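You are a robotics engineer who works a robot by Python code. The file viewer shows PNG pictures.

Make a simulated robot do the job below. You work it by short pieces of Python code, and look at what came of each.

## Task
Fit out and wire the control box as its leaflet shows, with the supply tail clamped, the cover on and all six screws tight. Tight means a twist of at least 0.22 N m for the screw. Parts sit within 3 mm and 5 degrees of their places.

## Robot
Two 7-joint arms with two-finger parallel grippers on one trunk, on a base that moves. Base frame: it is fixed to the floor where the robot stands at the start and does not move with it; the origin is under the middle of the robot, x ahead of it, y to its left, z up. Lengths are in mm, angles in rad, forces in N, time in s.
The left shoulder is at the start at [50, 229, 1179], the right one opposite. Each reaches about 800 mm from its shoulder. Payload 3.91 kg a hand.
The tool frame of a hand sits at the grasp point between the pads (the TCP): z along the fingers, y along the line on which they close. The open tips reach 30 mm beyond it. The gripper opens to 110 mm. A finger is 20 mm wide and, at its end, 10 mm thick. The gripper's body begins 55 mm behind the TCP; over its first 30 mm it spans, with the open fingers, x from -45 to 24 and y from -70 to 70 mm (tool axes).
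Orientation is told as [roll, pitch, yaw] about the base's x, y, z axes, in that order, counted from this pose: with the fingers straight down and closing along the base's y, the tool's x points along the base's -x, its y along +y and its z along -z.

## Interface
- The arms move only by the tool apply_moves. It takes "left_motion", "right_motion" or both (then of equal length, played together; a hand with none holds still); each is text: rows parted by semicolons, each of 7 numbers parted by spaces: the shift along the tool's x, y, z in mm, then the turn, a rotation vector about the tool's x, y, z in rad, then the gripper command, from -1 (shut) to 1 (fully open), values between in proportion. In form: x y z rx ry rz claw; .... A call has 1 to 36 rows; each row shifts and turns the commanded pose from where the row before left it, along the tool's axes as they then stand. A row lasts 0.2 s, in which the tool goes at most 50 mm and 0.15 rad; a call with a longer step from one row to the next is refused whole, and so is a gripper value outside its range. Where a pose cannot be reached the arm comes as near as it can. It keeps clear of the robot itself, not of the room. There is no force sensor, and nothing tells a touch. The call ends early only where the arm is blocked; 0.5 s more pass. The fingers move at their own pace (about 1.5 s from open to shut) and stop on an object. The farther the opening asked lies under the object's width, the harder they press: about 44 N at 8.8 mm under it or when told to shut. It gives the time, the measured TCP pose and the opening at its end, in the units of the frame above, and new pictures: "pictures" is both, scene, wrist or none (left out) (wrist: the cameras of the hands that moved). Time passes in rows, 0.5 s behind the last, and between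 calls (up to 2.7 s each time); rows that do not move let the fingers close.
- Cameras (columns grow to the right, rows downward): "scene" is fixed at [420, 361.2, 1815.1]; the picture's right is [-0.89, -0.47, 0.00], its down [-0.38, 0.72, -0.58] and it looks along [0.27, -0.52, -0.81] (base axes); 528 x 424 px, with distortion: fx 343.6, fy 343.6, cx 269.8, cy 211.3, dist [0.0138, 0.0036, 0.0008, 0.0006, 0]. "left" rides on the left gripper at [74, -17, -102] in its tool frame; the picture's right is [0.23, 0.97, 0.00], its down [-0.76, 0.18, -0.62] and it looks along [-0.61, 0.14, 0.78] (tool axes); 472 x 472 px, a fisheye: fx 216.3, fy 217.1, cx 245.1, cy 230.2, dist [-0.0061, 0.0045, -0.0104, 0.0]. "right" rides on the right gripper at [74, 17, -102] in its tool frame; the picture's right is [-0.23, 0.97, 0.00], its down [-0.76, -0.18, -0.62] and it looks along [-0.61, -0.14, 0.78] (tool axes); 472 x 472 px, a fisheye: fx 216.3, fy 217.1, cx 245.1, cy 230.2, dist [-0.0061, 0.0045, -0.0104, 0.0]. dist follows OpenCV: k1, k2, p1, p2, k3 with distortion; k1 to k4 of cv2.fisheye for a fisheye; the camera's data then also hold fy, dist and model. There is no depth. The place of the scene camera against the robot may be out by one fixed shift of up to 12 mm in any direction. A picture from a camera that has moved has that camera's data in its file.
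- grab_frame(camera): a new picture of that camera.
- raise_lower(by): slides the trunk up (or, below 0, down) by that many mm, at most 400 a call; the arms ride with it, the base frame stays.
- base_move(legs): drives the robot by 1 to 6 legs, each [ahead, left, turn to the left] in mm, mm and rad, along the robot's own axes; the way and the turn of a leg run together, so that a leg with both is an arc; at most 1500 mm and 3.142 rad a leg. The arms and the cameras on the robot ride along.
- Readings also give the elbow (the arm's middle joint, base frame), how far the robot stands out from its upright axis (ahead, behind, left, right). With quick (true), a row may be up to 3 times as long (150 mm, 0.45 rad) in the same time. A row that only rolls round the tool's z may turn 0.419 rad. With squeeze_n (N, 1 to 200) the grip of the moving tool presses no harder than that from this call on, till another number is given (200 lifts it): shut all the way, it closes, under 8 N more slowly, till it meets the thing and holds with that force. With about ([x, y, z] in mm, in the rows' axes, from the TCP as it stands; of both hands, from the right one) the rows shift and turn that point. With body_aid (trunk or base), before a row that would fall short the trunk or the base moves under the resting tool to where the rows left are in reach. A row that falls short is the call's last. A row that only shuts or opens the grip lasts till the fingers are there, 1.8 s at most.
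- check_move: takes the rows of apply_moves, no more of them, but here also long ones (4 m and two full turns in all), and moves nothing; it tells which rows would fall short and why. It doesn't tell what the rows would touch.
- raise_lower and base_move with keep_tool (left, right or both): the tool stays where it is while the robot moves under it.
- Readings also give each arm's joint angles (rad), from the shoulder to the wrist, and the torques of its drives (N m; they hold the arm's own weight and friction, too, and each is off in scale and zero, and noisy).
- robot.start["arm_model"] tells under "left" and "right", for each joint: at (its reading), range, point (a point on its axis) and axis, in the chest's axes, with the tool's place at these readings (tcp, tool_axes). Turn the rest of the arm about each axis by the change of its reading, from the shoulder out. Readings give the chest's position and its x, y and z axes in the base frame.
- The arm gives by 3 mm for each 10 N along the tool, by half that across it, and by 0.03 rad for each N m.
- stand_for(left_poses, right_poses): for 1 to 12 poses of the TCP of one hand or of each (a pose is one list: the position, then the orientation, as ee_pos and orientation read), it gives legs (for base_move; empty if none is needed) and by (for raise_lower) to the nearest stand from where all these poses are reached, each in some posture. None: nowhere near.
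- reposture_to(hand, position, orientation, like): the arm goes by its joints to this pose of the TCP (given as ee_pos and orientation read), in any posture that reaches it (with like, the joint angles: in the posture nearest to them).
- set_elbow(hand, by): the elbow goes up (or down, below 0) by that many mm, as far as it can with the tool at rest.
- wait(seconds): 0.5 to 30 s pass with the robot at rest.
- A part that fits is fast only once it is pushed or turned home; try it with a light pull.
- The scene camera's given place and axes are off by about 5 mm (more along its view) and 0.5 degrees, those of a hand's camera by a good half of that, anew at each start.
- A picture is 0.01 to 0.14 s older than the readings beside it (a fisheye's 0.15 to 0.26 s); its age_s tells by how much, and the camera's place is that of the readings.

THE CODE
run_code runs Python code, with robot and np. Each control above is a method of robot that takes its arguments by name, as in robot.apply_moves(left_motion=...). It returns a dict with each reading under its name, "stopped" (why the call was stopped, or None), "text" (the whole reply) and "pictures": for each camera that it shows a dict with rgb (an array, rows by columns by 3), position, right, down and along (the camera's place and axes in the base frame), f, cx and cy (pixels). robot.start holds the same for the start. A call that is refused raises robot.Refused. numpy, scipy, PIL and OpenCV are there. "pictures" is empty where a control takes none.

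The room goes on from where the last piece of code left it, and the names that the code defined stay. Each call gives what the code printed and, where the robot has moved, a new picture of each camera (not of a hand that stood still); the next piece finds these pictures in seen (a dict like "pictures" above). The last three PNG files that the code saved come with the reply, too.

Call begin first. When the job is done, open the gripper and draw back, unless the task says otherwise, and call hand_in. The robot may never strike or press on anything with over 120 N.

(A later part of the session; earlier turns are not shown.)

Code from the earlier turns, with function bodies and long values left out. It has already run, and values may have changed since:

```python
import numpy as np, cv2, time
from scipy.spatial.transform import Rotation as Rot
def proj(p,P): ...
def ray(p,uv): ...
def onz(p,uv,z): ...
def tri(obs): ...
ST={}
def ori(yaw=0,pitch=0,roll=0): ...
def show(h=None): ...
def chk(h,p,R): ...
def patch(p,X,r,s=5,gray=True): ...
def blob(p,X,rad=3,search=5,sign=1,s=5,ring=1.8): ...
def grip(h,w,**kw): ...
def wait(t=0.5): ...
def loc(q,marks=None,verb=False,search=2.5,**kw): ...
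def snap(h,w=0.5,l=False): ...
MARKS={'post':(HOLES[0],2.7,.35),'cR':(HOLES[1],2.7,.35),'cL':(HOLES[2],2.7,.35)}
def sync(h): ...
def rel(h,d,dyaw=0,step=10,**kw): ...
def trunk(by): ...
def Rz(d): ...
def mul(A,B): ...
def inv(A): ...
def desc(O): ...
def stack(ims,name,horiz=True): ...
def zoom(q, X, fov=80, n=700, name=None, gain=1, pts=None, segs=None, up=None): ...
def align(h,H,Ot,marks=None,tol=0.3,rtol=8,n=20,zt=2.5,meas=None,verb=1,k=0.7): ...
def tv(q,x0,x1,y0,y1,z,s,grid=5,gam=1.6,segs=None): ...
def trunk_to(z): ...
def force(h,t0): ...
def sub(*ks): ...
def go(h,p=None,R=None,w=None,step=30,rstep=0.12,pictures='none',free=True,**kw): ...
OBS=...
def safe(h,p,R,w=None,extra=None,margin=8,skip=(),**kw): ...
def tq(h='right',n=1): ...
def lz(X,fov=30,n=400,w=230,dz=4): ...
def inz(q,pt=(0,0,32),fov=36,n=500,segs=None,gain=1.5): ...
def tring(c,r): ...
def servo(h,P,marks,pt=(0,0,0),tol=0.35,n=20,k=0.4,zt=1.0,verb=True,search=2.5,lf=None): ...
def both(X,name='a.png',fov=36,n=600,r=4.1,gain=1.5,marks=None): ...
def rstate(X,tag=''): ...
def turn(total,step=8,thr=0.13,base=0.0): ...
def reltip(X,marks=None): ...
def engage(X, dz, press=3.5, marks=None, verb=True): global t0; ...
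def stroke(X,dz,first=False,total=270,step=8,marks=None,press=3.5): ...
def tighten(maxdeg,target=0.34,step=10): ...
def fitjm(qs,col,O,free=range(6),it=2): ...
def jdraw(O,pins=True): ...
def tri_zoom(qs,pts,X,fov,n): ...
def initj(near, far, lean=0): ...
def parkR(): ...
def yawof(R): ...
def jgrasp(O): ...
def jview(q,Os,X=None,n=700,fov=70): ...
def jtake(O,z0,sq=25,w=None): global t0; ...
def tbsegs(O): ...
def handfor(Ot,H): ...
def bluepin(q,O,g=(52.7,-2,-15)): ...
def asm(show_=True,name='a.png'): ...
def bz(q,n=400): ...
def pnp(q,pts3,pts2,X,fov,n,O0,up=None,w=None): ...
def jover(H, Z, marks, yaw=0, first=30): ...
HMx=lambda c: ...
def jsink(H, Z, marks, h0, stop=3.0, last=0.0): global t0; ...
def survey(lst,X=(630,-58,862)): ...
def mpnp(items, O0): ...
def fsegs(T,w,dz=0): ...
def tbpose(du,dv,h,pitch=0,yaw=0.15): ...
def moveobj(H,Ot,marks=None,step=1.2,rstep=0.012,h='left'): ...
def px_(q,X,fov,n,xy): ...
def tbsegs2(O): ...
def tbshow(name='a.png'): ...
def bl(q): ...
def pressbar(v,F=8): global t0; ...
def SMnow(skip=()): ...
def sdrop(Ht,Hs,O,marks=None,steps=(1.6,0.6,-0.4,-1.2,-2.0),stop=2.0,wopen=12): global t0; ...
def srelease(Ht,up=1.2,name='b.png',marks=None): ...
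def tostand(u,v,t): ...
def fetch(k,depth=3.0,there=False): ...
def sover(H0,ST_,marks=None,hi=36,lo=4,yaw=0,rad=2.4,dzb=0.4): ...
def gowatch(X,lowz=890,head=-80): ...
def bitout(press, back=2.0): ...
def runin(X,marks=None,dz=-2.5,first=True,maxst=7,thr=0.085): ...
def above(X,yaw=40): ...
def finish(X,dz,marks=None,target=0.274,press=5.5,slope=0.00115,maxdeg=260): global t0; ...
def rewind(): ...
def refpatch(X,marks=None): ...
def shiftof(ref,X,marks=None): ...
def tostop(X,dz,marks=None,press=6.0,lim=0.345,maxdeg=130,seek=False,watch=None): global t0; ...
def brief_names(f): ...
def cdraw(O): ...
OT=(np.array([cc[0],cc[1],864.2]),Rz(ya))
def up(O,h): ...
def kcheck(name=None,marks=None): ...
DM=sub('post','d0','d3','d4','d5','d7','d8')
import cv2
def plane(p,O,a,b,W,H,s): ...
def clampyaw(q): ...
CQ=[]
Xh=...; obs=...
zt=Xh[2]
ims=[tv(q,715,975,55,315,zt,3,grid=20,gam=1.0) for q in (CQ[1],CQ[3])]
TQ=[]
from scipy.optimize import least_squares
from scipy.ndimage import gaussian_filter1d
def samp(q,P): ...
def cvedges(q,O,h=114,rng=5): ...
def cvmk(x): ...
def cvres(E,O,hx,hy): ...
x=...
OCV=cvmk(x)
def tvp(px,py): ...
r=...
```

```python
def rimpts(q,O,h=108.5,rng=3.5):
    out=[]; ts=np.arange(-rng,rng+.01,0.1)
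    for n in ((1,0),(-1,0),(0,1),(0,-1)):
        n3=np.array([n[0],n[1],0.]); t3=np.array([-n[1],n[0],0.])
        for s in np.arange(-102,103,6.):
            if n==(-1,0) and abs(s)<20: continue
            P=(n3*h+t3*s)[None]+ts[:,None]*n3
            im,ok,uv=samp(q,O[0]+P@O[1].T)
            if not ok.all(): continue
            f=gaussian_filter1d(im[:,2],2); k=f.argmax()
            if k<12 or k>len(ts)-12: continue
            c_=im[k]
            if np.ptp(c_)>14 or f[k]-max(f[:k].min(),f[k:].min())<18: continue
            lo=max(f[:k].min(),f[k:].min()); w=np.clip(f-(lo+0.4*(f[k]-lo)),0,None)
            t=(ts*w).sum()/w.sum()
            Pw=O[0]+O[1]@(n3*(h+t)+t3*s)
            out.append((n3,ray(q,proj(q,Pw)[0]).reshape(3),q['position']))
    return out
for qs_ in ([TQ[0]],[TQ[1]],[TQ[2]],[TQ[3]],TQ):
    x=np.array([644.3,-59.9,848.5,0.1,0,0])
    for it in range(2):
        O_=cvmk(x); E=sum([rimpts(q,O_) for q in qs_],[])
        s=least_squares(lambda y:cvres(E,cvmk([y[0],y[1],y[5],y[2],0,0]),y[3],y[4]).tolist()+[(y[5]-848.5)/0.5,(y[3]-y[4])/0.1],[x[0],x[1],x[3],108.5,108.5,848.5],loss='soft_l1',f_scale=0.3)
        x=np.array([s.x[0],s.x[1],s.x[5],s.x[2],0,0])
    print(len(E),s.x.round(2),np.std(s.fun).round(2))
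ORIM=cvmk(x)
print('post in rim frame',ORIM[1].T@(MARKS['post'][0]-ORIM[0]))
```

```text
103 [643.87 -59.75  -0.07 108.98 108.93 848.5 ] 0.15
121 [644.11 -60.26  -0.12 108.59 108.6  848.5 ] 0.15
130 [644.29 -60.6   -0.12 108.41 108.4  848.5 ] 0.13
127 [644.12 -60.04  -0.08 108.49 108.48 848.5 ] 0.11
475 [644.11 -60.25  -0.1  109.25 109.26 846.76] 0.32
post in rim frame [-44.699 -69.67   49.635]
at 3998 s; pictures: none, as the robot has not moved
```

```python
Cc=np.array([644.13,-60.2,0]); Rr=Rz(np.degrees(0.0065))
def rr(X): return Cc+Rr@(np.array(X)-Cc)+np.array([0.45,0.2,0])
for k in list(MARKS): MARKS[k]=(rr(MARKS[k][0]),)+tuple(MARKS[k][1:])
OT=(rr(OT[0]),Rr@OT[1])
DM=sub('post','d0','d3','d4','d5','d7','d8'); MK=DM; M3=sub('post','d0','d3','d4','d5'); MP=sub('post')
OCT=(rr([644.13,-60.2,898.9]),Rr@Rz(-0.1)); print(desc(OCT),MARKS['post'][0])
# cover in hand: TCP 32 mm over the top face, hand yaw = cover yaw + 90
Th=(OCT[0]+[0,0,32],ori(90+np.degrees(np.arctan2(OCT[1][1,0],OCT[1][0,0]))))
HV=mul(inv(Th),OCT); print(desc(HV))
go('left',Th[0]+[0,0,75],Th[1],w=24)
TE=[]
for h in (75,40,15,4):
    go('left',Th[0]+[0,0,h],Th[1],step=10) if h==75 else trunk(h-hp)
    hp=h
    q=loc(snap('left'),DM,verb=True,search=3,sr=(1.5,1.5,4),sp=1.5); TE.append(q)
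    print(h,desc(mul(q['T'],HV)),'| fk',desc(mul(q['fk'],HV)),'| rd',desc(mul(q['tool'],HV)))
show('left')
```

```text
[644.58 -60.   898.9    0.     0.     0.27] [ 600.19  -129.926  896.399]
[   0.    0.   32. -180.    0.  -90.]
loc ['post', 'd0', 'd3', 'd4', 'd5', 'd7', 'd8'] [-0.22  0.64 -1.65 -0.26  0.18 -1.52] res 0.29
75 [644.94 -59.53 972.68  -0.15  -0.21   0.29] | fk [645.38 -58.72 973.61  -0.06  -0.19   0.37] | rd [645.57 -60.56 974.9   -0.06  -0.23   0.37]
loc ['post', 'd0', 'd3', 'd4', 'd5', 'd7', 'd8'] [ 0.28 -0.43 -0.52 -0.81  0.08  1.79] res 0.39
40 [644.94 -59.57 938.27  -0.1   -0.21   0.52] | fk [643.7  -59.93 938.14  -0.12  -0.12   0.24] | rd [644.71 -58.73 939.4   -0.06  -0.23   0.48]
loc ['post', 'd0', 'd3', 'd4', 'd5', 'd7'] [-0.49 -0.63 -0.43 -0.67  0.11 -0.03] res 0.32
15 [644.96 -59.7  913.27  -0.12  -0.19   0.43] | fk [644.32 -59.78 914.28  -0.12  -0.18   0.34] | rd [645.04 -59.15 913.9   -0.06  -0.23   0.48]
loc ['post', 'd0', 'd3', 'd4', 'd5', 'd7', 'd8'] [-0.98 -0.62  0.44 -0.64  0.12 -0.28] res 0.48
4 [644.98 -59.83 902.48  -0.09  -0.22   0.43] | fk [644.64 -60.2  902.94  -0.06  -0.17   0.23] | rd [646.07 -58.74 902.4   -0.06  -0.23   0.48]
left [645.9 -58.7 934.4] rpy [-0.2  0.1 90.5] w 24.2 q [ 1.45  0.25 -1.59  1.58 -1.69  1.52 -0.23] el [ 556.  227. 1140.]
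at 4006 s; pictures: scene, right, left
```

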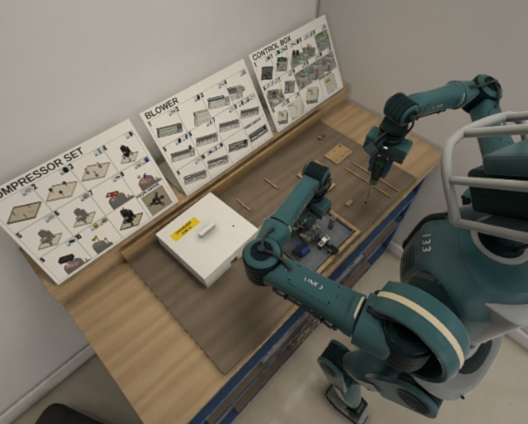

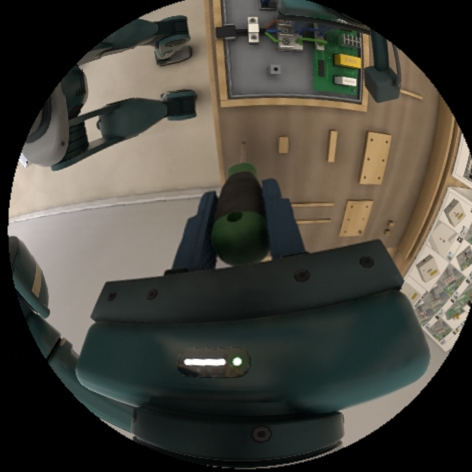

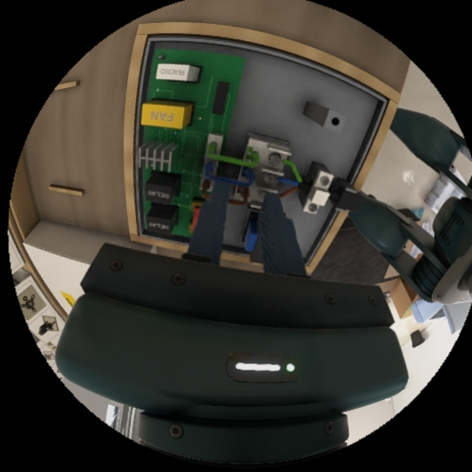

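```python
q=TE[3]
for uv in [(80,84),(50,188),(84,192)]: print(onz(q,uv,838))
tv(TE[2],790,990,-190,90,838,3,grid=20,gam=1.5).save('a.png')
tv(TE[0],790,990,-190,90,838,3,grid=20,gam=1.5).save('b.png')
```

```text
[ 837.347 -127.6    838.   ]
[911.483  11.006 838.   ]
[839.787   7.778 838.   ]
at 4006 s; pictures: a.png, b.png
```

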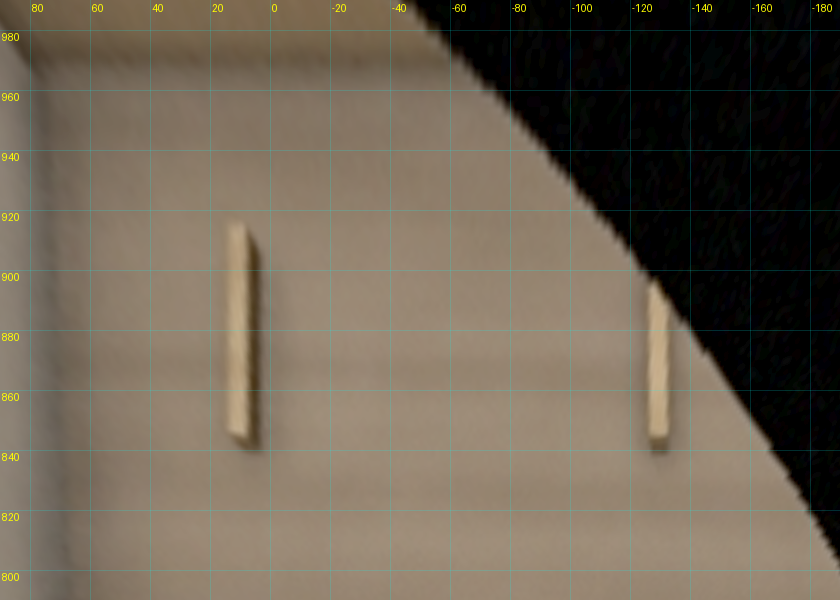

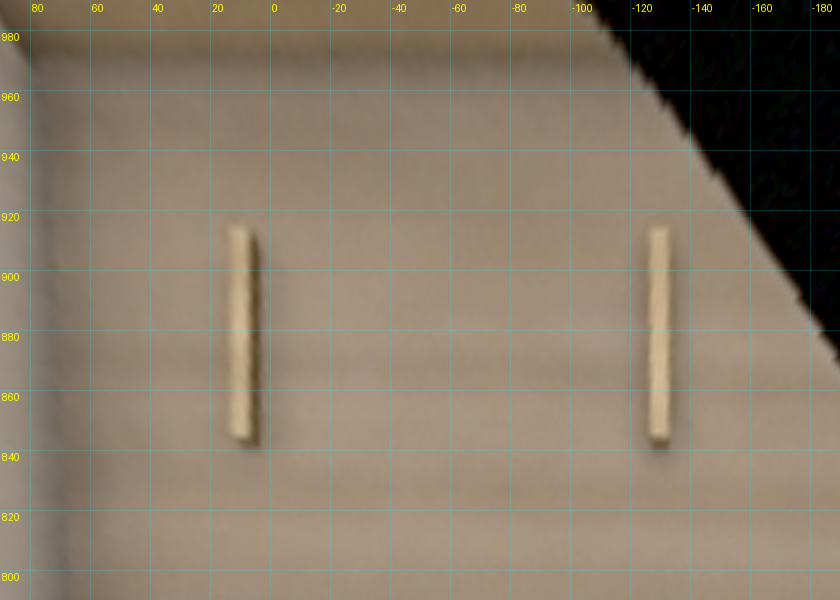

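```python
blob0=blob
def blob(p,X,rad=3,search=5,sign=1,s=5,ring=1.8):
    if rad>0: return blob0(p,X,rad,search,sign,s,ring)
    ref=min(TREF,key=lambda r:abs(r['position'][2]-p['position'][2]))
    r=-rad; S=int(np.ceil(search))+1
    T=patch(ref,X,r,s); A=patch(p,X,r+S,s)
    f=cv2.matchTemplate(A,T,cv2.TM_CCOEFF_NORMED); i,j=np.unravel_index(f.argmax(),f.shape)
    if not(0<i<f.shape[0]-1 and 0<j<f.shape[1]-1): return np.array(X,float),proj(p,X)[0],0.0
    di=0.5*(f[i-1,j]-f[i+1,j])/(f[i-1,j]-2*f[i,j]+f[i+1,j]); dj=0.5*(f[i,j-1]-f[i,j+1])/(f[i,j-1]-2*f[i,j]+f[i,j+1])
    c=(f.shape[0]-1)/2
    P=np.array(X,float)+[-(i+di-c)/s,-(j+dj-c)/s,0]
    return P,proj(p,P)[0],float(f[i,j])
RM={'rA':(np.array([847,-129.5,838.]),-11,0.7),'rB':(np.array([847,9.5,838.]),-11,0.7),'rC':(np.array([910,9.5,838.]),-11,0.7)}
TREF=[TE[2]]
for q in TE:
    print([ (k,np.round(blob(q,X,r,3)[0]-X,2)[:2].tolist(),round(blob(q,X,r,3)[2],2)) for k,(X,r,t) in RM.items()])
TREF=TE
q=loc(snap('left'),RM,verb=True,search=3.5,sr=(1.2,1.2,2),sp=1.0); print(desc(mul(q['T'],HV)))
trunk(71)
sync('left')
Tp=handfor(OCV,HV); print(desc(Tp))
safe('left',Tp[0]+[0,0,75],Tp[1],w=44)
go('left',Tp[0]+[0,0,30],Tp[1],step=10)
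show('left')
def cvfit(q,O,free6=False,verb=True):
    x=np.zeros(6)
    def mk(x): return (O[0]+O[1]@x[:3],O[1]@Rot.from_rotvec(x[3:]*1e-3).as_matrix())
    Hl=np.array([-44.72,-69.61,0])
    for it in range(2):
        O_=mk(x); E=cvedges(q,O_,h=114.5)
        b=blob(q,O_[0]+O_[1]@Hl,3.0,4,1)
        def res(x):
            O2=mk(x); r=(cvres(E,O2,114.49,114.49)/0.6).tolist()
            if b[2]>0.4: r+=((proj(q,O2[0]+O2[1]@Hl)[0]-b[1])/0.25).tolist()
            sr=20 if free6 else 1.5
            return r+[x[2]/(3 if free6 else 1),x[3]/sr,x[4]/sr]
        s=least_squares(res,x,loss='soft_l1'); x=s.x
    if verb: print('cvfit',len(E),x.round(2),'rms',np.std(s.fun).round(2),'hole',round(b[2],2))
    return mk(x)
q=snap('left'); O_=cvfit(q,OCV); print(desc(mul(inv(q['T']),O_)))
```

```text
[('rA', [-0.04, -0.32], 0.98), ('rB', [-0.29, -0.47], 0.98), ('rC', [0.06, -0.64], 0.98)]
[('rA', [0.12, 0.41], 0.99), ('rB', [-0.48, 0.45], 0.99), ('rC', [-0.15, 0.44], 0.99)]
[('rA', [0.0, 0.0], 1.0), ('rB', [0.0, 0.0], 1.0), ('rC', [-0.0, 0.0], 1.0)]
[('rA', [0.06, 0.19], 0.99), ('rB', [-0.21, 0.2], 0.99), ('rC', [0.26, 0.21], 0.99)]
loc ['rA', 'rB', 'rC'] [-0.82 -0.59  0.15 -0.13  0.05 -0.05] res 0.05
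[645.09 -59.8  902.13  -0.06  -0.22   0.44]
[849.03 188.98 926.55 180.     0.   -87.39]
left [849.5 190.9 957.2] rpy [ 0.1  0.1 92.3] w 44.2 q [ 1.4   0.22 -1.55  0.38 -1.62  1.41 -1.37] el [ 552.  219. 1194.]
cvfit 113 [ 2.04  0.53  1.1  -8.95 26.18 -7.17] rms 2.67 hole 0.91
[  0.96  -1.42  61.32 179.56  -1.47 -89.92]
at 4012 s; pictures: scene, right, left
```

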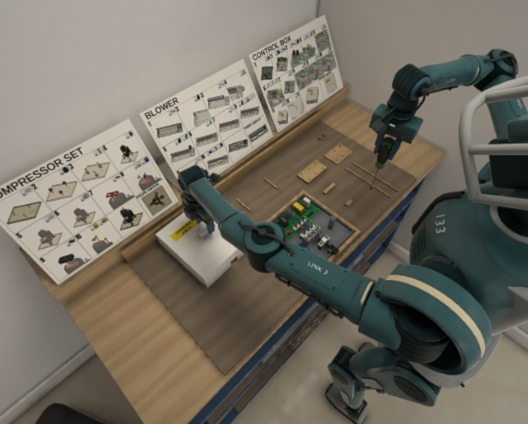

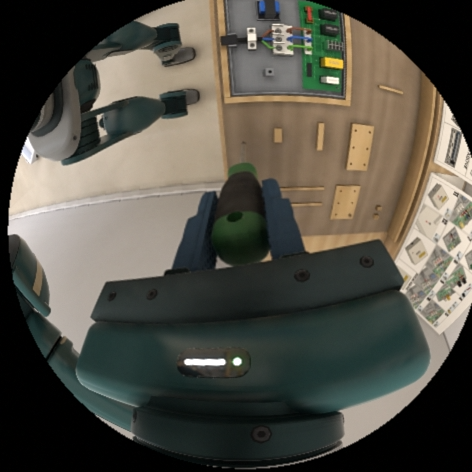

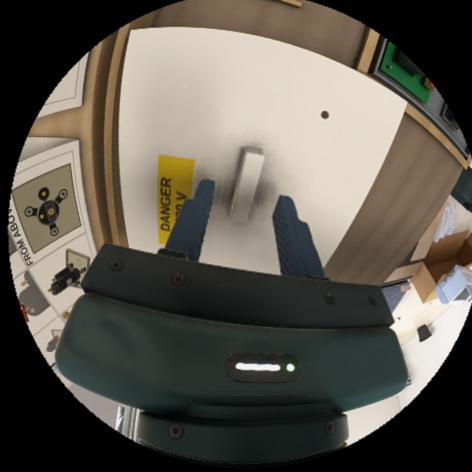

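```python
E=cvedges(q,OCV,h=114.5); r=cvres(E,OCV,114.49,114.49)
for n in ((1,0),(-1,0),(0,1),(0,-1)):
    print(n,np.round([a for a,e in zip(r,E) if tuple(e[0][:2])==n],1))
print(blob(q,Xh,3.0,4,1),Xh)
def cvdraw(O,h=114.3,z=0):
    S=[]
    C=[np.array([sx*h,sy*h,z]) for sx,sy in [(1,1),(1,-1),(-1,-1),(-1,1),(1,1)]]
    for a,b in zip(C[:-1],C[1:]): S.append(np.array([O[0]+O[1]@(a+(b-a)*t) for t in np.linspace(0,1,12)]))
    return S
tv(q,715,975,55,315,894.6,3,grid=20,gam=1.0,segs=cvdraw(OCV)).save('a.png')
```

```text
(1, 0) [0.8 0.7 0.9 0.9 0.9 1.  0.9 0.9 1.  0.8 0.9 1.  0.9 1.1 1.  1.1 1.2 1.2 1.  1.1 1.2 1.3 1.1 1.3 1.2 1.1 1.1 1.4 1.6 1.3 1.2 1.4 1.4 1.3 1.4 1.5]
(-1, 0) [1.6 1.7 1.6 1.7 1.7 1.5 1.8 1.8 1.6 1.7 1.6 1.7 1.8 1.9 1.9 1.8 1.9 1.8 1.8 1.8 1.8 1.8 1.9 1.9 1.9 1.8 1.8 1.9 2.  2.  2.  2. ]
(0, 1) [-3.7 -3.6 -3.7 -3.7 -3.5 -3.2 -3.5 -3.5 -3.2 -3.6 -3.2 -3.2 -3.4 -2.9 -3.3 -3.1 -3.  -3.3 -3.2 -2.8 -2.4]
(0, -1) [-0.3 -0.2 -0.1  0.  -0.  -0.1 -0.3 -0.3 -0.3 -0.2 -0.3 -0.4 -0.5 -0.4 -0.4 -0.4 -0.3 -0.3 -0.3 -0.4 -0.5 -0.4 -0.2 -0.4 -0.1 -0.2 -0.2 -0.3 -0.5 -0.3 -0.1
 -0.2 -0.1 -0.5]
(array([806.527, 117.937, 894.966]), array([324.49 , 114.454]), 0.916221022605896) [807.525 117.406 894.966]
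at 4012 s; pictures: a.png
```

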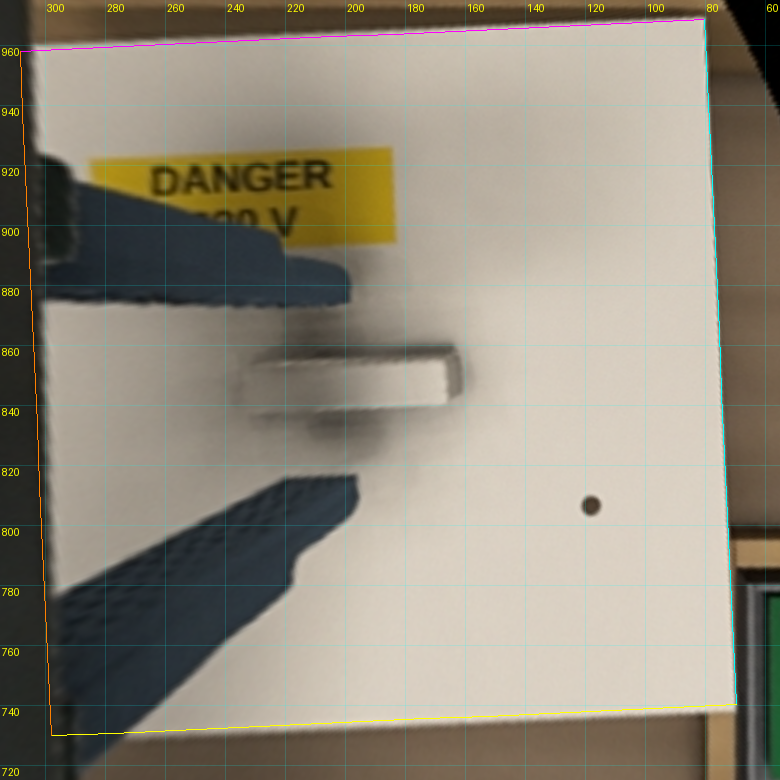

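```python
def cvfit(q,O,st=1.5,sz=3,verb=True):
    x=np.zeros(6)
    def mk(x): return (O[0]+O[1]@x[:3],O[1]@Rot.from_rotvec(x[3:]*1e-3).as_matrix())
    Hl=np.array([-44.72,-69.61,0])
    for it in range(2):
        O_=mk(x); E=[e for e in cvedges(q,O_,h=114.5) if e[0][1]<0.5]
        b=blob(q,O_[0]+O_[1]@Hl,3.0,4,1)
        def res(x):
            O2=mk(x); r=(cvres(E,O2,114.49,114.49)/0.6).tolist()
            if b[2]>0.4: r+=((proj(q,O2[0]+O2[1]@Hl)[0]-b[1])/0.25).tolist()
            return r+[x[2]/sz,x[3]/st,x[4]/st]
        s=least_squares(res,x,loss='soft_l1'); x=s.x
    if verb: print('cvfit',len(E),x.round(2),'rms',np.std(s.fun).round(2),'hole',round(b[2],2))
    return mk(x)
HVg=(np.array([0,0.25,33.5]),HV[1])
def tohandle(h,n=4):
    for i in range(n):
        q=snap('left'); O_=cvfit(q,OCV,verb=False); Hm=mul(inv(q['T']),O_)
        Tw=handfor(up(O_,h),HVg); e=Tw[0]-q['T'][0]; dy=Rot.from_matrix(Tw[1]@q['T'][1].T).as_rotvec()[2]
        print(desc(Hm),e.round(2),round(dy*1e3,1))
        if np.abs(e[:2]).max()<0.5 and abs(e[2])<0.8 and abs(dy)<0.004: break
        rel('left',e*0.85,dyaw=np.degrees(dy)*0.85,step=6)
    return q,O_
q,O_=tohandle(20)
grip('left',30)
trunk(-12)
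q,O_=tohandle(8)
trunk(-8)
q,O_=tohandle(0)
cvfit(q,OCV,st=20); show('left')
inz(q,pt=(0,0,25),fov=90,n=700,gain=1.0).save('a.png')
```

```text
[   0.55    0.62   60.28 -179.88    0.04  -90.28] [-0.38 -0.67 -6.77] 4.9
[  -0.6    -0.09   54.18 -179.88    0.08  -89.82] [ 0.24  0.52 -0.68] -3.2
[   0.7     0.08   53.72 -179.89    0.12  -89.79] [ 0.09 -0.78 -0.22] -3.6
[  -0.21    0.71   53.83 -179.85    0.04  -90.33] [-0.5   0.07 -0.32] 5.8
[  -0.02    0.22   42.17 -179.9     0.08  -89.77] [-0.03 -0.05 -0.67] -4.0
[  -0.43    0.17   33.83 -179.9     0.05  -89.78] [ 0.04  0.37 -0.33] -3.9
cvfit 88 [-0.8   0.78  0.4   0.6  -1.56  0.1 ] rms 0.26 hole 0.92
left [848.  189.5 929. ] rpy [ 0.1  0.2 92.8] w 30.2 q [ 1.38  0.21 -1.53  0.35 -1.63  1.4  -1.37] el [ 555.  215. 1172.]
at 4020 s; pictures: scene, right, left, a.png
```

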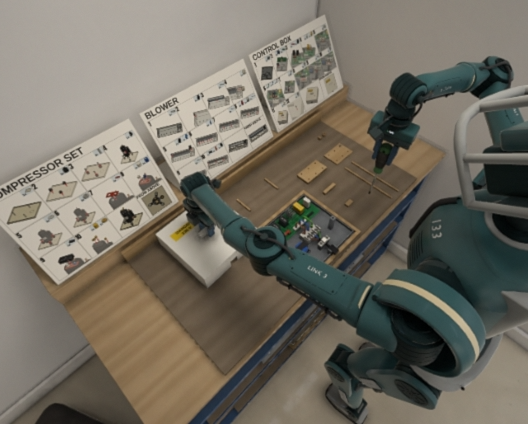

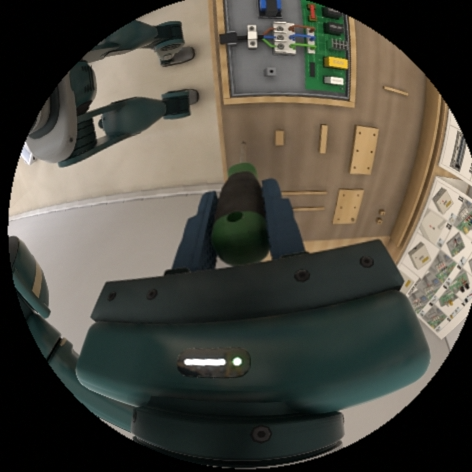

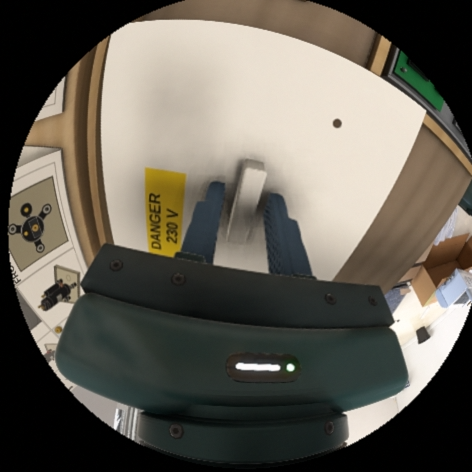

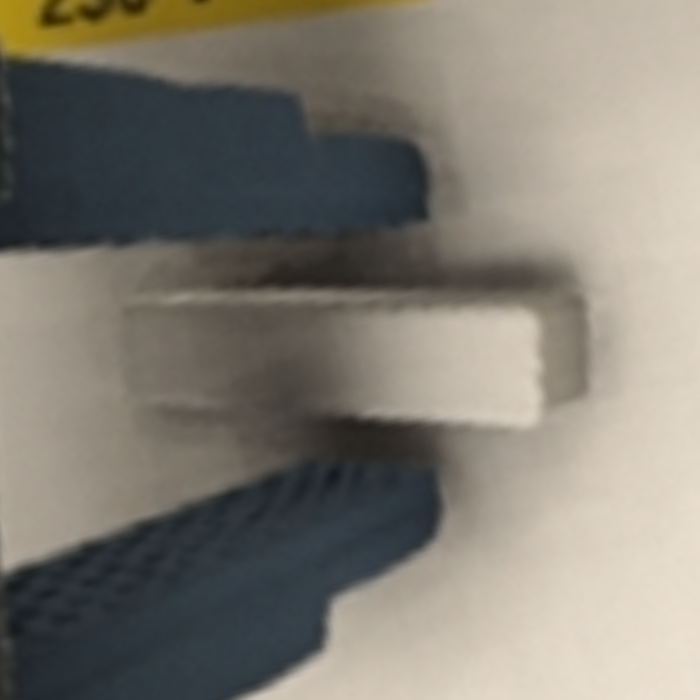

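```python
sync('right')
rel('right',(-10,-70,0),step=20)
t0=tq('left',3)
grip('left',0,squeeze_n=200); wait(0.8)
print(ST['left_gripper_width'])
q=snap('left'); O_=cvfit(q,OCV,st=20); Hm=mul(inv(q['T']),O_); print(desc(Hm))
for dz in (3,4,6):
    trunk(dz)
    q=snap('left'); O_=cvfit(q,mul(q['T'],Hm),st=20); Hm=mul(inv(q['T']),O_); print(desc(Hm),desc(O_),np.round(force('left',t0),1))
show()
```

```text
13.3
cvfit 88 [-0.77  0.68  0.48  0.57 -1.87  0.72] rms 0.3 hole 0.94
[  -0.36    0.3    33.72 -179.88    0.14  -89.83]
cvfit 88 [-0.01  0.    0.01  0.21 -0.16  0.12] rms 0.29 hole 0.93
[  -0.36    0.31   33.71 -179.87    0.15  -89.84] [848.11 190.18 898.09   0.04  -0.08   2.73] [ 0.  -0.  -2.3]
cvfit 88 [-0.03 -0.01 -0.    0.68 -0.   -0.18] rms 0.29 hole 0.92
[  -0.35    0.34   33.71 -179.83    0.15  -89.82] [848.93 189.58 902.34   0.06  -0.03   2.67] [ 0.1 -0.1 -2.6]
cvfit 87 [-0.07  0.06 -0.01 -1.36 -0.54  1.42] rms 0.27 hole 0.91
[  -0.4     0.42   33.73 -179.91    0.18  -89.91] [847.93 189.63 908.95  -0.06  -0.12   2.72] [ 0.2  0.2 -2.4]
left [848.4 189.8 942.5] rpy [ 0.1  0.2 92.8] w 13.3 q [ 1.4   0.22 -1.56  0.38 -1.61  1.41 -1.36] el [ 555.  219. 1186.]
right [ 538.2 -300.4 1168.1] rpy [  0.2   0.1 -80.6] w 31.3 q [ 1.83  1.1  -1.41  2.2  -1.24  1.81 -0.59] el [ 400. -558. 1279.]
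at 4028 s; pictures: scene, right, left
```

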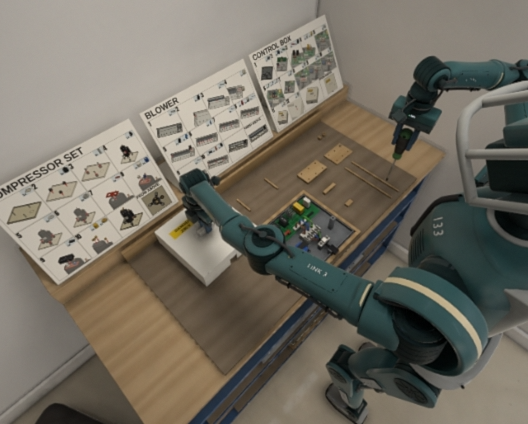

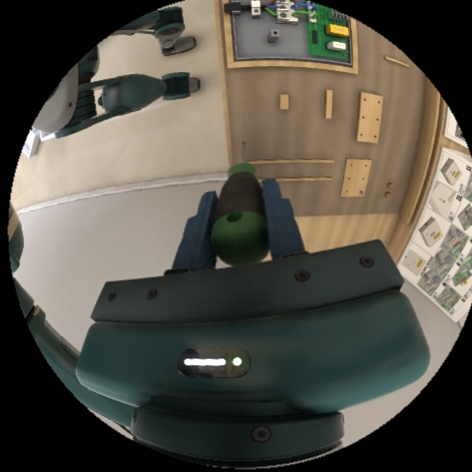

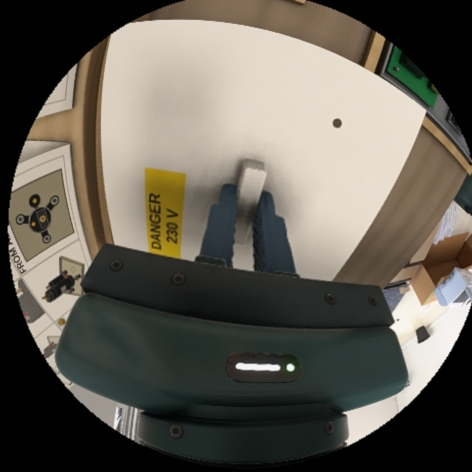

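```python
sync('left')
print(ST['chest position'] if 'chest position' in ST else [k for k in ST if 'chest' in k])
rel('left',(-10,-2,25),step=6)
rel('left',(-15,-3,48),step=8)
q=snap('left'); O_=cvfit(q,mul(q['T'],Hm),st=20); Hm=mul(inv(q['T']),O_); print(desc(Hm),desc(O_))
Tq=handfor(up(OCT,82),Hm); print(desc(Tq), chk('left',*Tq))
assert O_[0][2]>978
go('left',Tq[0],Tq[1],step=15,free=False)
show()
q=loc(snap('left'),RM,verb=True,search=3.5,sr=(1.2,1.2,2),sp=1.0)
O_=cvfit(q,mul(q['T'],Hm),st=20); Hm=mul(inv(q['T']),O_); print(desc(Hm),desc(O_),desc(OCT))
```

```text
[175.4, -114.9, 1235.8]
cvfit 83 [-0.1  -0.04 -0.02  0.61 -0.35  0.26] rms 0.26 hole 0.73
[  -0.36    0.52   33.75 -179.88    0.2   -89.92] [821.96 184.94 980.58   0.04  -0.11   2.74]
[ 645.22  -60.29 1014.65  179.8    -0.12  -89.65] every row is in reach
left [ 644.6  -58.8 1014. ] rpy [ 0.3  0.  90.3] w 13.3 q [ 1.48  0.26 -1.56  1.58 -1.65  1.56 -0.24] el [ 555.  229. 1212.]
right [ 538.4 -300.1 1167.8] rpy [  0.2   0.1 -80.6] w 31.3 q [ 1.83  1.1  -1.41  2.2  -1.24  1.81 -0.59] el [ 403. -555. 1281.]
loc ['rC'] [-0.24 -0.7  -0.57 -0.21  0.27 -0.62] res 0.03
cvfit 86 [ 0.26  0.02  0.04  0.77  2.67 -0.22] rms 0.26 hole 1.25
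[  -0.39    0.26   33.71 -179.83    0.05  -89.91] [644.12 -58.91 979.69  -0.08   0.27   0.03] [644.58 -60.   898.9    0.     0.     0.27]
at 4037 s; pictures: scene, left
```

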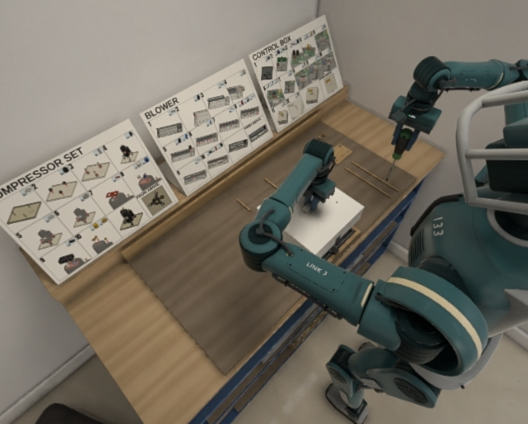

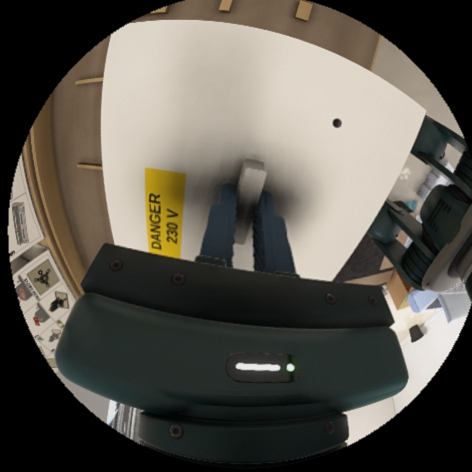

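```python
def cvpose(verb=False):
    global Hm
    q=loc(snap('left'),RM,verb=verb,search=3.5,sr=(1.2,1.2,2),sp=1.0)
    O_=cvfit(q,mul(q['T'],Hm),st=3,sz=1,verb=False); Hm=mul(inv(q['T']),O_)
    e=O_[0]-OCT[0]; r=Rot.from_matrix(O_[1]@OCT[1].T).as_rotvec()*1e3
    return q,e,r
t0=tq('left',3)
for dz in (-20,-15,-11):
    trunk(dz); q,e,r=cvpose(True); print(e.round(2),r.round(1),np.round(force('left',t0),1))
sync('left')
align('left',Hm,up(OCT,34),RM,tol=0.5,rtol=4,zt=2.0)
for dz in (-6,-4,-4,-4):
    trunk(dz); q,e,r=cvpose(True); print(e.round(2),r.round(1),np.round(force('left',t0),1))
```

```text
loc ['rC'] [-0.06 -0.58 -0.37 -0.16  0.15 -0.57] res 0.02
[ 0.26  1.12 60.2 ] [-0.5  4.5 -3.4] [ 0.3 -0.1 -0.2]
loc ['rA', 'rB', 'rC'] [-0.41 -0.39 -0.47 -0.3   0.17  0.57] res 0.08
[-0.12  1.8  45.72] [-0.7  5.2 -2.7] [ 0.1 -0.3  0.3]
loc ['rA', 'rB', 'rC'] [-0.45  0.33 -0.52  0.04  0.2   0.14] res 0.03
[-1.13  1.5  34.86] [-0.2  4.8 -1.7] [ 0.1 -0.1  0.1]
align 0 [ 1.01 -1.38 -0.76] [ 0.3 -4.7  0.4]
align 2 [-0.    0.16 -0.48] [-6.4  0.8  1.1]
loc ['rA', 'rB', 'rC'] [-0.47 -0.08 -0.17 -0.36  0.07  1.09] res 0.18
[ 0.04  0.02 29.07] [ 6.4 -1.3 -2.1] [-0.1 -0.   0.3]
loc ['rA', 'rB', 'rC'] [ 0.07  0.17 -0.53 -0.02  0.18  0.51] res 0.07
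[ 0.35 -0.23 24.76] [ 6.5 -1.  -2.8] [-0.1  0.1  0.6]
loc ['rA', 'rB', 'rC'] [-0.54 -0.4   0.08  0.01  0.01 -0.02] res 0.05
[ 0.49 -0.29 20.72] [ 6.3 -1.4 -3. ] [-0.1 -0.2  0.3]
loc ['rA', 'rB', 'rC'] [-0.91  0.8  -0.2   0.43  0.19  0.26] res 0.11
[-0.24 -0.94 17.01] [ 5.1 -2.1 -2.4] [0.2 0.2 0.5]
at 4050 s; pictures: scene, right, left
```

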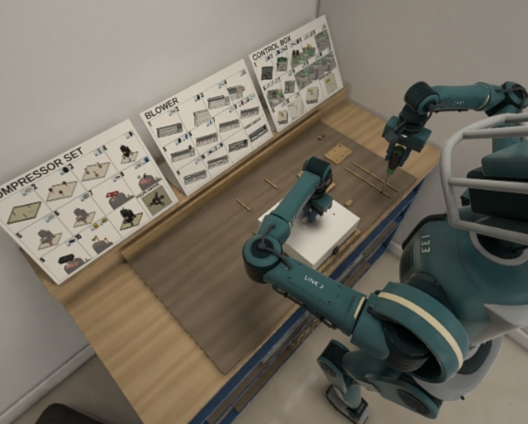

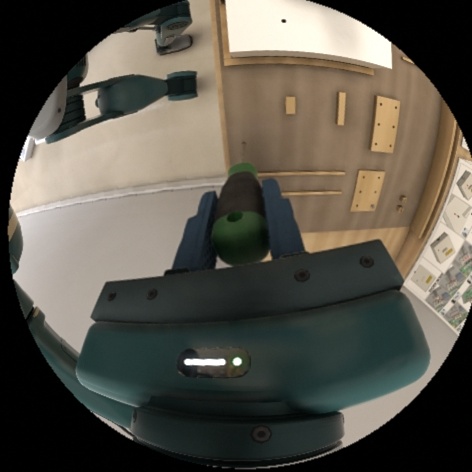

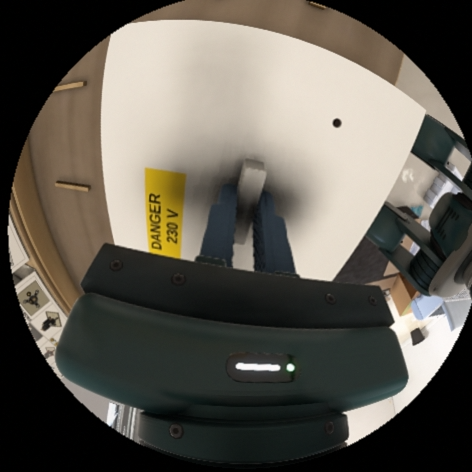

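```python
align('left',Hm,up(OCT,16),RM,tol=0.35,rtol=3,zt=1.2,n=14)
q,e,r=cvpose(True); print(e.round(2),r.round(1))
t0=tq('left',3)
for i in range(11):
    trunk(-2.0 if e[2]>3.5 else -1.2); q,e,r=cvpose(); F=force('left',t0); print(e.round(2),r.round(1),np.round(F,1))
    if F[2]>4.5 or np.hypot(F[0],F[1])>5: break
inz(q,pt=Hm[0]+Hm[1]@[-44.7,-69.6,0],fov=30,n=400,gain=1.5).save('a.png')
```

```text
align 0 [ 0.38  1.   -0.97] [-4.9  2.1  2. ]
align 2 [-0.06 -0.27  0.25] [-0.9 -2.9  1.7]
loc ['rA', 'rB', 'rC'] [-0.11  0.38 -1.15 -0.11  0.42  0.42] res 0.05
[ 0.04  0.32 15.81] [ 0.7  3.3 -1.8]
[ 0.09  0.5  13.9 ] [ 1.6  4.5 -0.4] [ 0.2  0.1 -0.3]
[ 0.26  0.66 12.22] [-0.7  4.8 -1.9] [0.1 0.  0.6]
[ 0.3   0.94 10.33] [ 0.2  5.8 -2.2] [0.2 0.  0.4]
[0.38 0.6  8.84] [-0.   6.  -0.6] [0.1 0.2 0.3]
[-0.25  0.86  6.62] [-2.7  6.1 -0.1] [ 0.1 -0.8 -0.3]
[-0.02  0.88  4.29] [-0.5  3.7  0.1] [ 0.4 -0.4 -0. ]
[0.29 0.62 2.46] [-0.5  4.6  0.7] [0.3 0.1 0.5]
[0.21 1.02 1.41] [ 1.1  3.9 -1.7] [ 0.1  0.1 -0.5]
[-0.2   0.49  0.39] [ 1.7 -0.2 -1.6] [-1.9 -1.   2.2]
[-0.26  0.44  0.38] [ 2.4 -0.9 -0.9] [-1.9 -1.   3.4]
[-0.26  0.44  0.36] [ 2.8 -1.5 -0.9] [-2.5 -0.7  5.9]
at 4066 s; pictures: scene, right, left, a.png
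```

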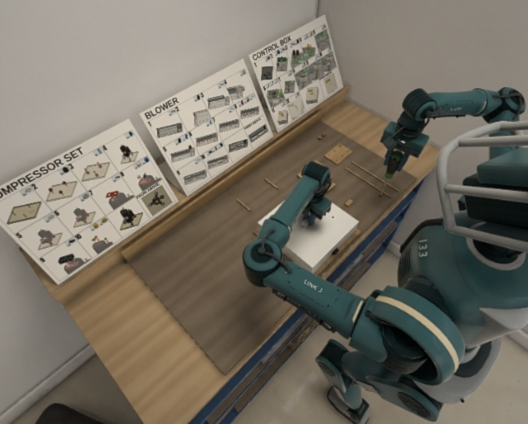

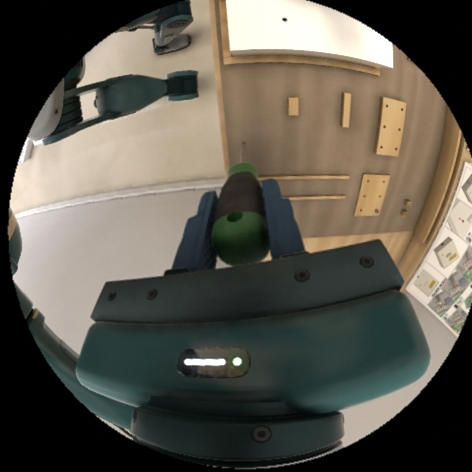

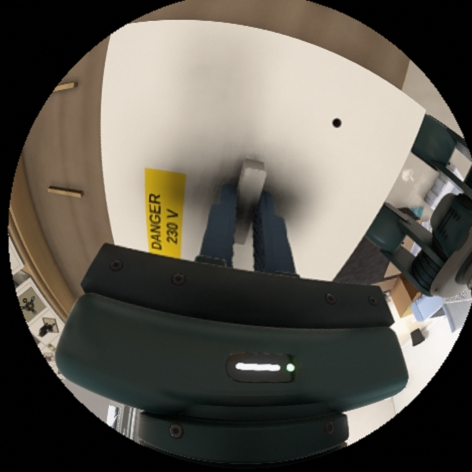

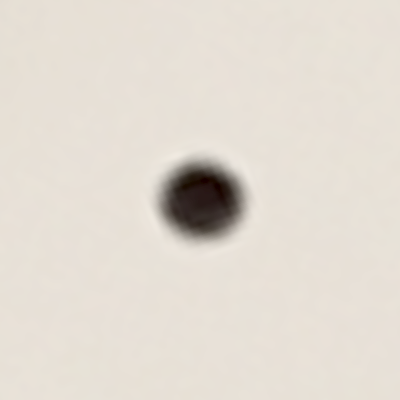

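```python
for dz in (-1.5,-1.5,-1.5,2,2,1.5):
    trunk(dz); q,e,r=cvpose(); F=force('left',t0); print(dz,e.round(2),r.round(1),np.round(F,1))
```

```text
-1.5 [-0.35  0.49  0.3 ] [ 2.8 -2.5 -1.1] [-2.7  0.2  9.1]
-1.5 [-0.4   0.45  0.32] [ 2.6 -2.5 -1.1] [-2.7 -0.1 11.3]
-1.5 [-0.38  0.46  0.3 ] [ 2.4 -2.4 -1.2] [-3.3  0.8 15.4]
2 [-0.37  0.48  0.3 ] [ 2.6 -2.5 -1.2] [-2.7  0.2 11.5]
2 [-0.34  0.5   0.27] [ 2.8 -2.6 -1.3] [-2.1 -0.6  7.1]
1.5 [-0.28  0.51  0.43] [ 3.1 -2.1 -1.2] [-2.  -1.5  3.6]
at 4073 s; pictures: scene
```

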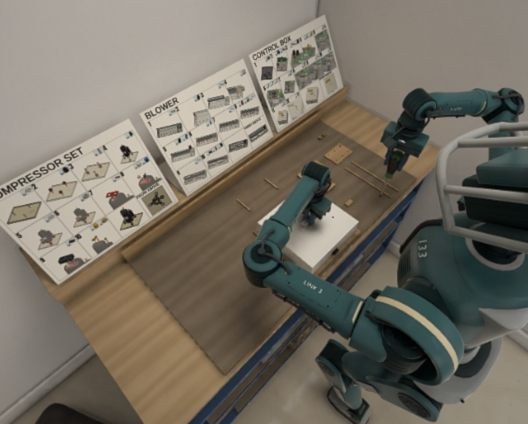

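```python
grip('left',34); wait(0.5)
q,e,r=cvpose(True); print(e.round(2),r.round(1))
OCN=mul(q['T'],Hm)
trunk(10); trunk(35)
sync('left'); sync('right')
for k in ['cover','handle','post','trafo','pcbparts','jump','tb','tail','clamp']: OBS.pop(k,None)
OBS['cover']=(528,761,-177,57,901); OBS['handle']=(635,654,-92,-28,919)
XH=OCN[0]+OCN[1]@[-44.72,-69.61,0]; print(XH,MARKS['post'][0])
p_=np.array([XH[0]+74,XH[1]+17,965])
safe('left',(660,-80,985),ori(45),w=100)
print(chk('left',p_,ori(0)))
safe('left',p_,ori(0),w=100)
qh=snap('left'); print(qh['position'])
b=blob(qh,XH,3.0,4,1); print(b)
i1=zoom(qh,b[0],fov=24,n=500,gain=2.5)
safe('left',(560,-60,985),ori(0,-10),w=100)
qf=snap('left')
i2=zoom(qf,(530,-60,865),fov=300,n=900,gain=1.2,up=(0,0,1),name='b.png')
i1.save('a.png')
```

```text
loc ['rA', 'rB', 'rC'] [-0.18 -0.05  0.01 -0.07 -0.09  0.03] res 0.08
[-0.46  0.36  0.39] [ 3.1 -2.4 -1.2]
[ 599.651 -129.408  898.965] [ 600.19  -129.926  896.399]
every row is in reach
[ 598.078 -130.623 1069.949]
(array([ 600.203, -129.978,  898.965]), array([245.275,  87.493]), 1.750461220741272)
at 4083 s; pictures: scene, right, left, b.png, a.png
```

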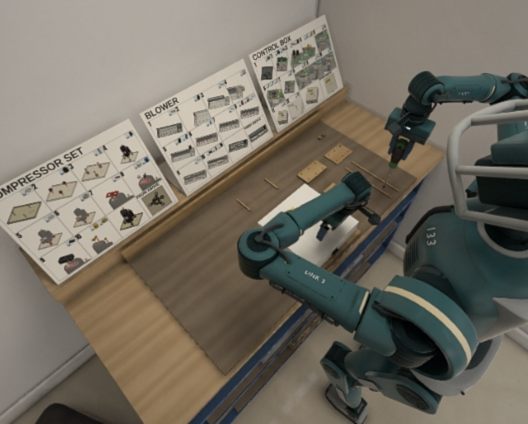

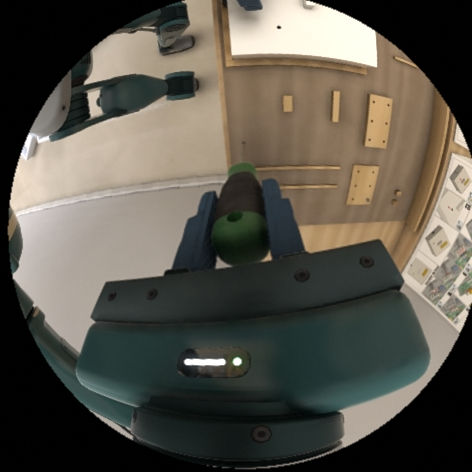

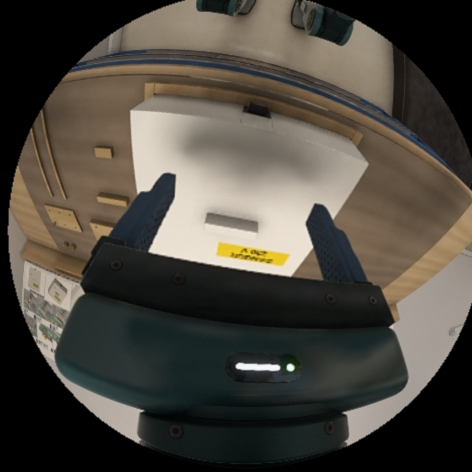

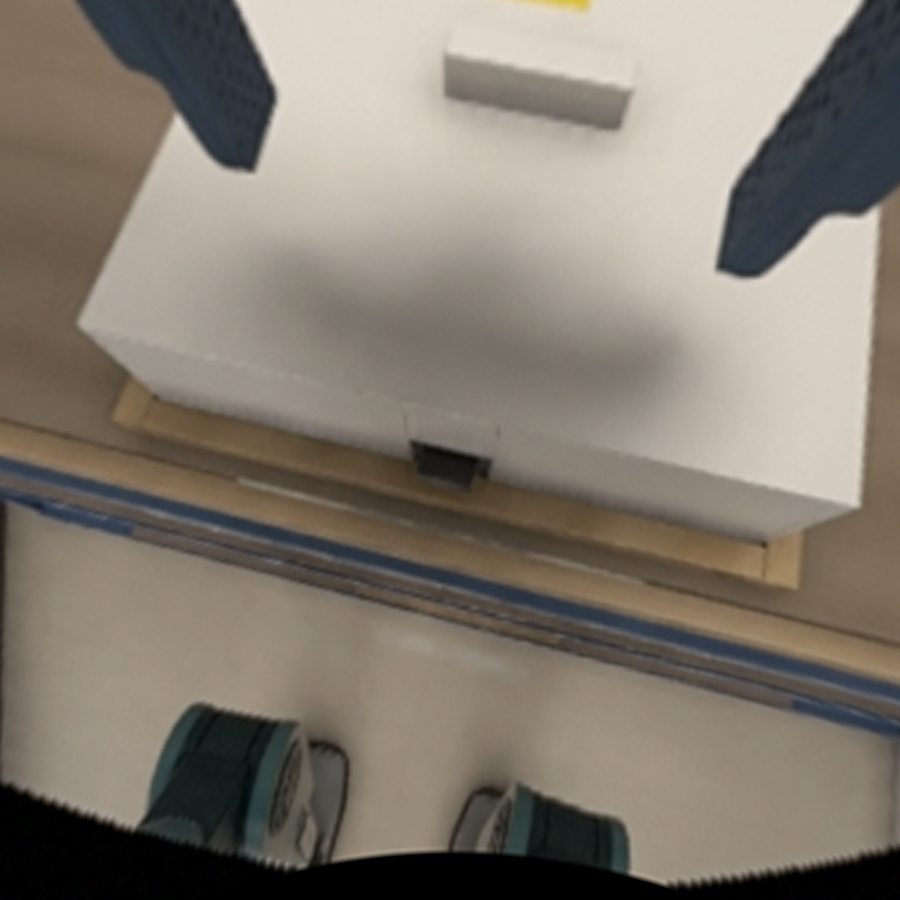

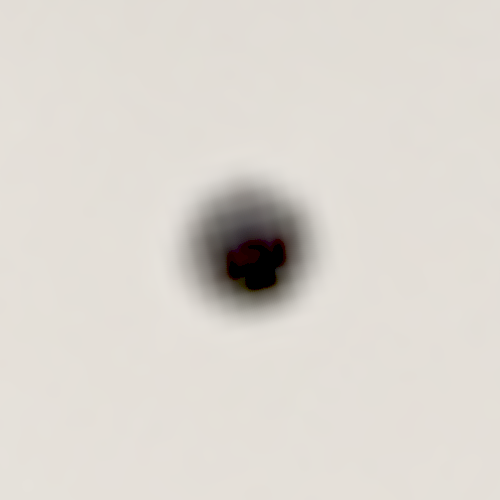

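```python
XH=np.array([600.0,-129.7,899.1])
MARKS['ch']=(XH,3.0,0.5); MH=sub('ch'); MK=MH
safe('left',(620,-40,1030),ori(0),w=40)
go('right',*parkR())
tostand(205,-185,-0.85)
trunk_to(1140)
show()
e=fetch('f2')
print(e)
```

```text
base [ 207.904 -189.706   -0.863] [427.0, 295.0, 557.0, 510.0]
left [ 640.3 -313.1 1010. ] rpy [  0.    0.2 -49.5] w 40.0 q [ 1.66  1.09 -1.48  2.11 -1.44  1.7  -2.11] el [ 717.  -25. 1160.]
right [ 307.1 -564.3 1071.1] rpy [   0.2    0.  -129.3] w 31.3 q [ 1.82  0.84 -1.43  2.13 -1.25  1.75 -0.42] el [  35. -680. 1200.]
loc ['n0', 'n1', 'n2', 'f0', 'f1', 'f2'] [-0.53 -0.25 -0.33 -0.52  0.02  0.49] res 0.51
seen [-0.29 -0.3   0.  ] 0.22
align 0 [-0.08 -0.11 -2.42] [-0.2  0.6  1.3]
align 1 [-0.24 -0.35 -0.34] [1.4 0.6 0.4]
at [ 0.36  0.27 26.43]
w 8.3
w 8.3
[ 0.361  0.273 26.426]
at 4105 s; pictures: scene, right, left, a.png
```

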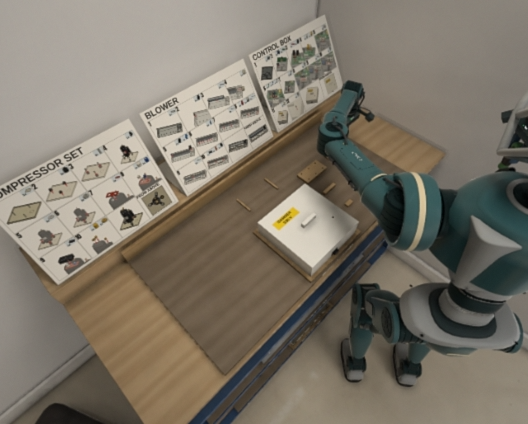

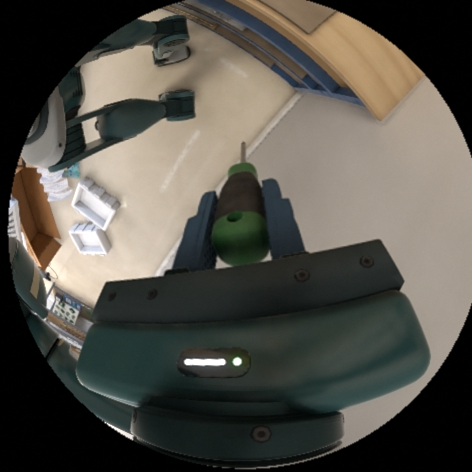

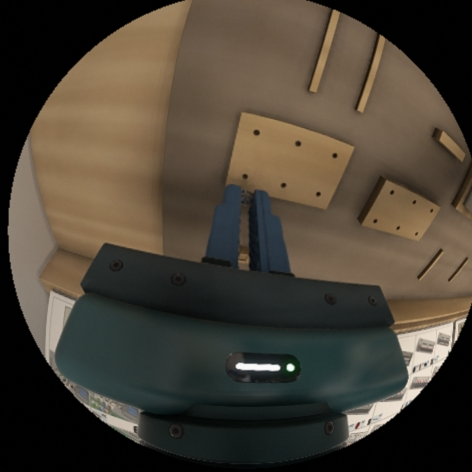

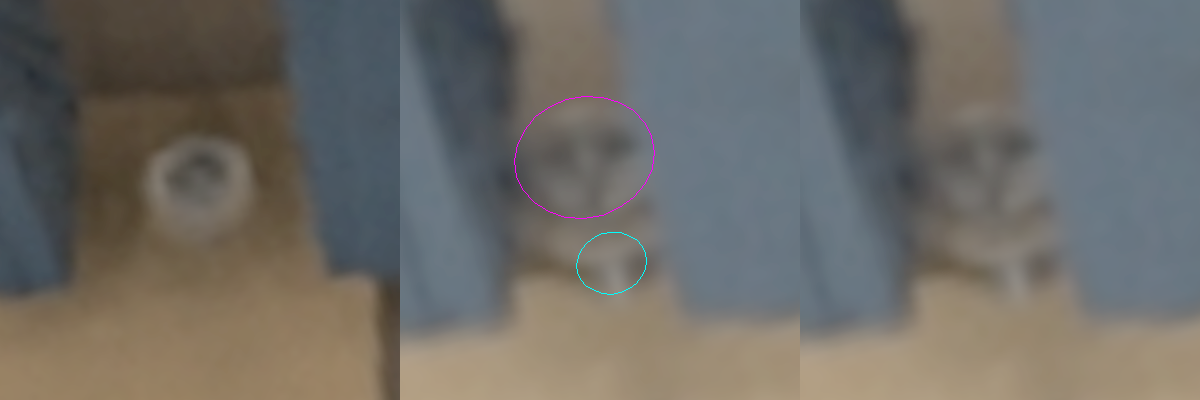

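```python
STs=np.array([0.5,0.25,e[2]+13.85])
rel('left',(0,0,70))
tostand(205,-100,-0.45)
print(ST['left_gripper_width'])
Ht,Hs,O=sover(XH,STs,marks=MH,hi=36,lo=19,rad=3.0,dzb=0)
```

```text
base [199.167 -95.72   -0.451] [430.0, 295.0, 557.0, 510.0]
8.3
loc ['ch'] [-0.41  0.25 -0.14  0.07  0.12 -0.  ] res 0.02
hole [ 0.02 -0.01  0.  ] 1.2
align 0 [ 2.07 -2.07 -2.38] [ 0.4 -2.2  1.8]
align 1 [-0.08  0.21  0.01] [-1.  -2.4  1.6]
align 0 [-0.35  0.27 -0.15] [ 0.5 -2.4  0.9]
align 12 [ 0.12  0.13 -0.14] [ 0.  -2.4  1.2]
tip [-0.12 -0.13 19.14]
at 4130 s; pictures: scene, right, left, a.png
```

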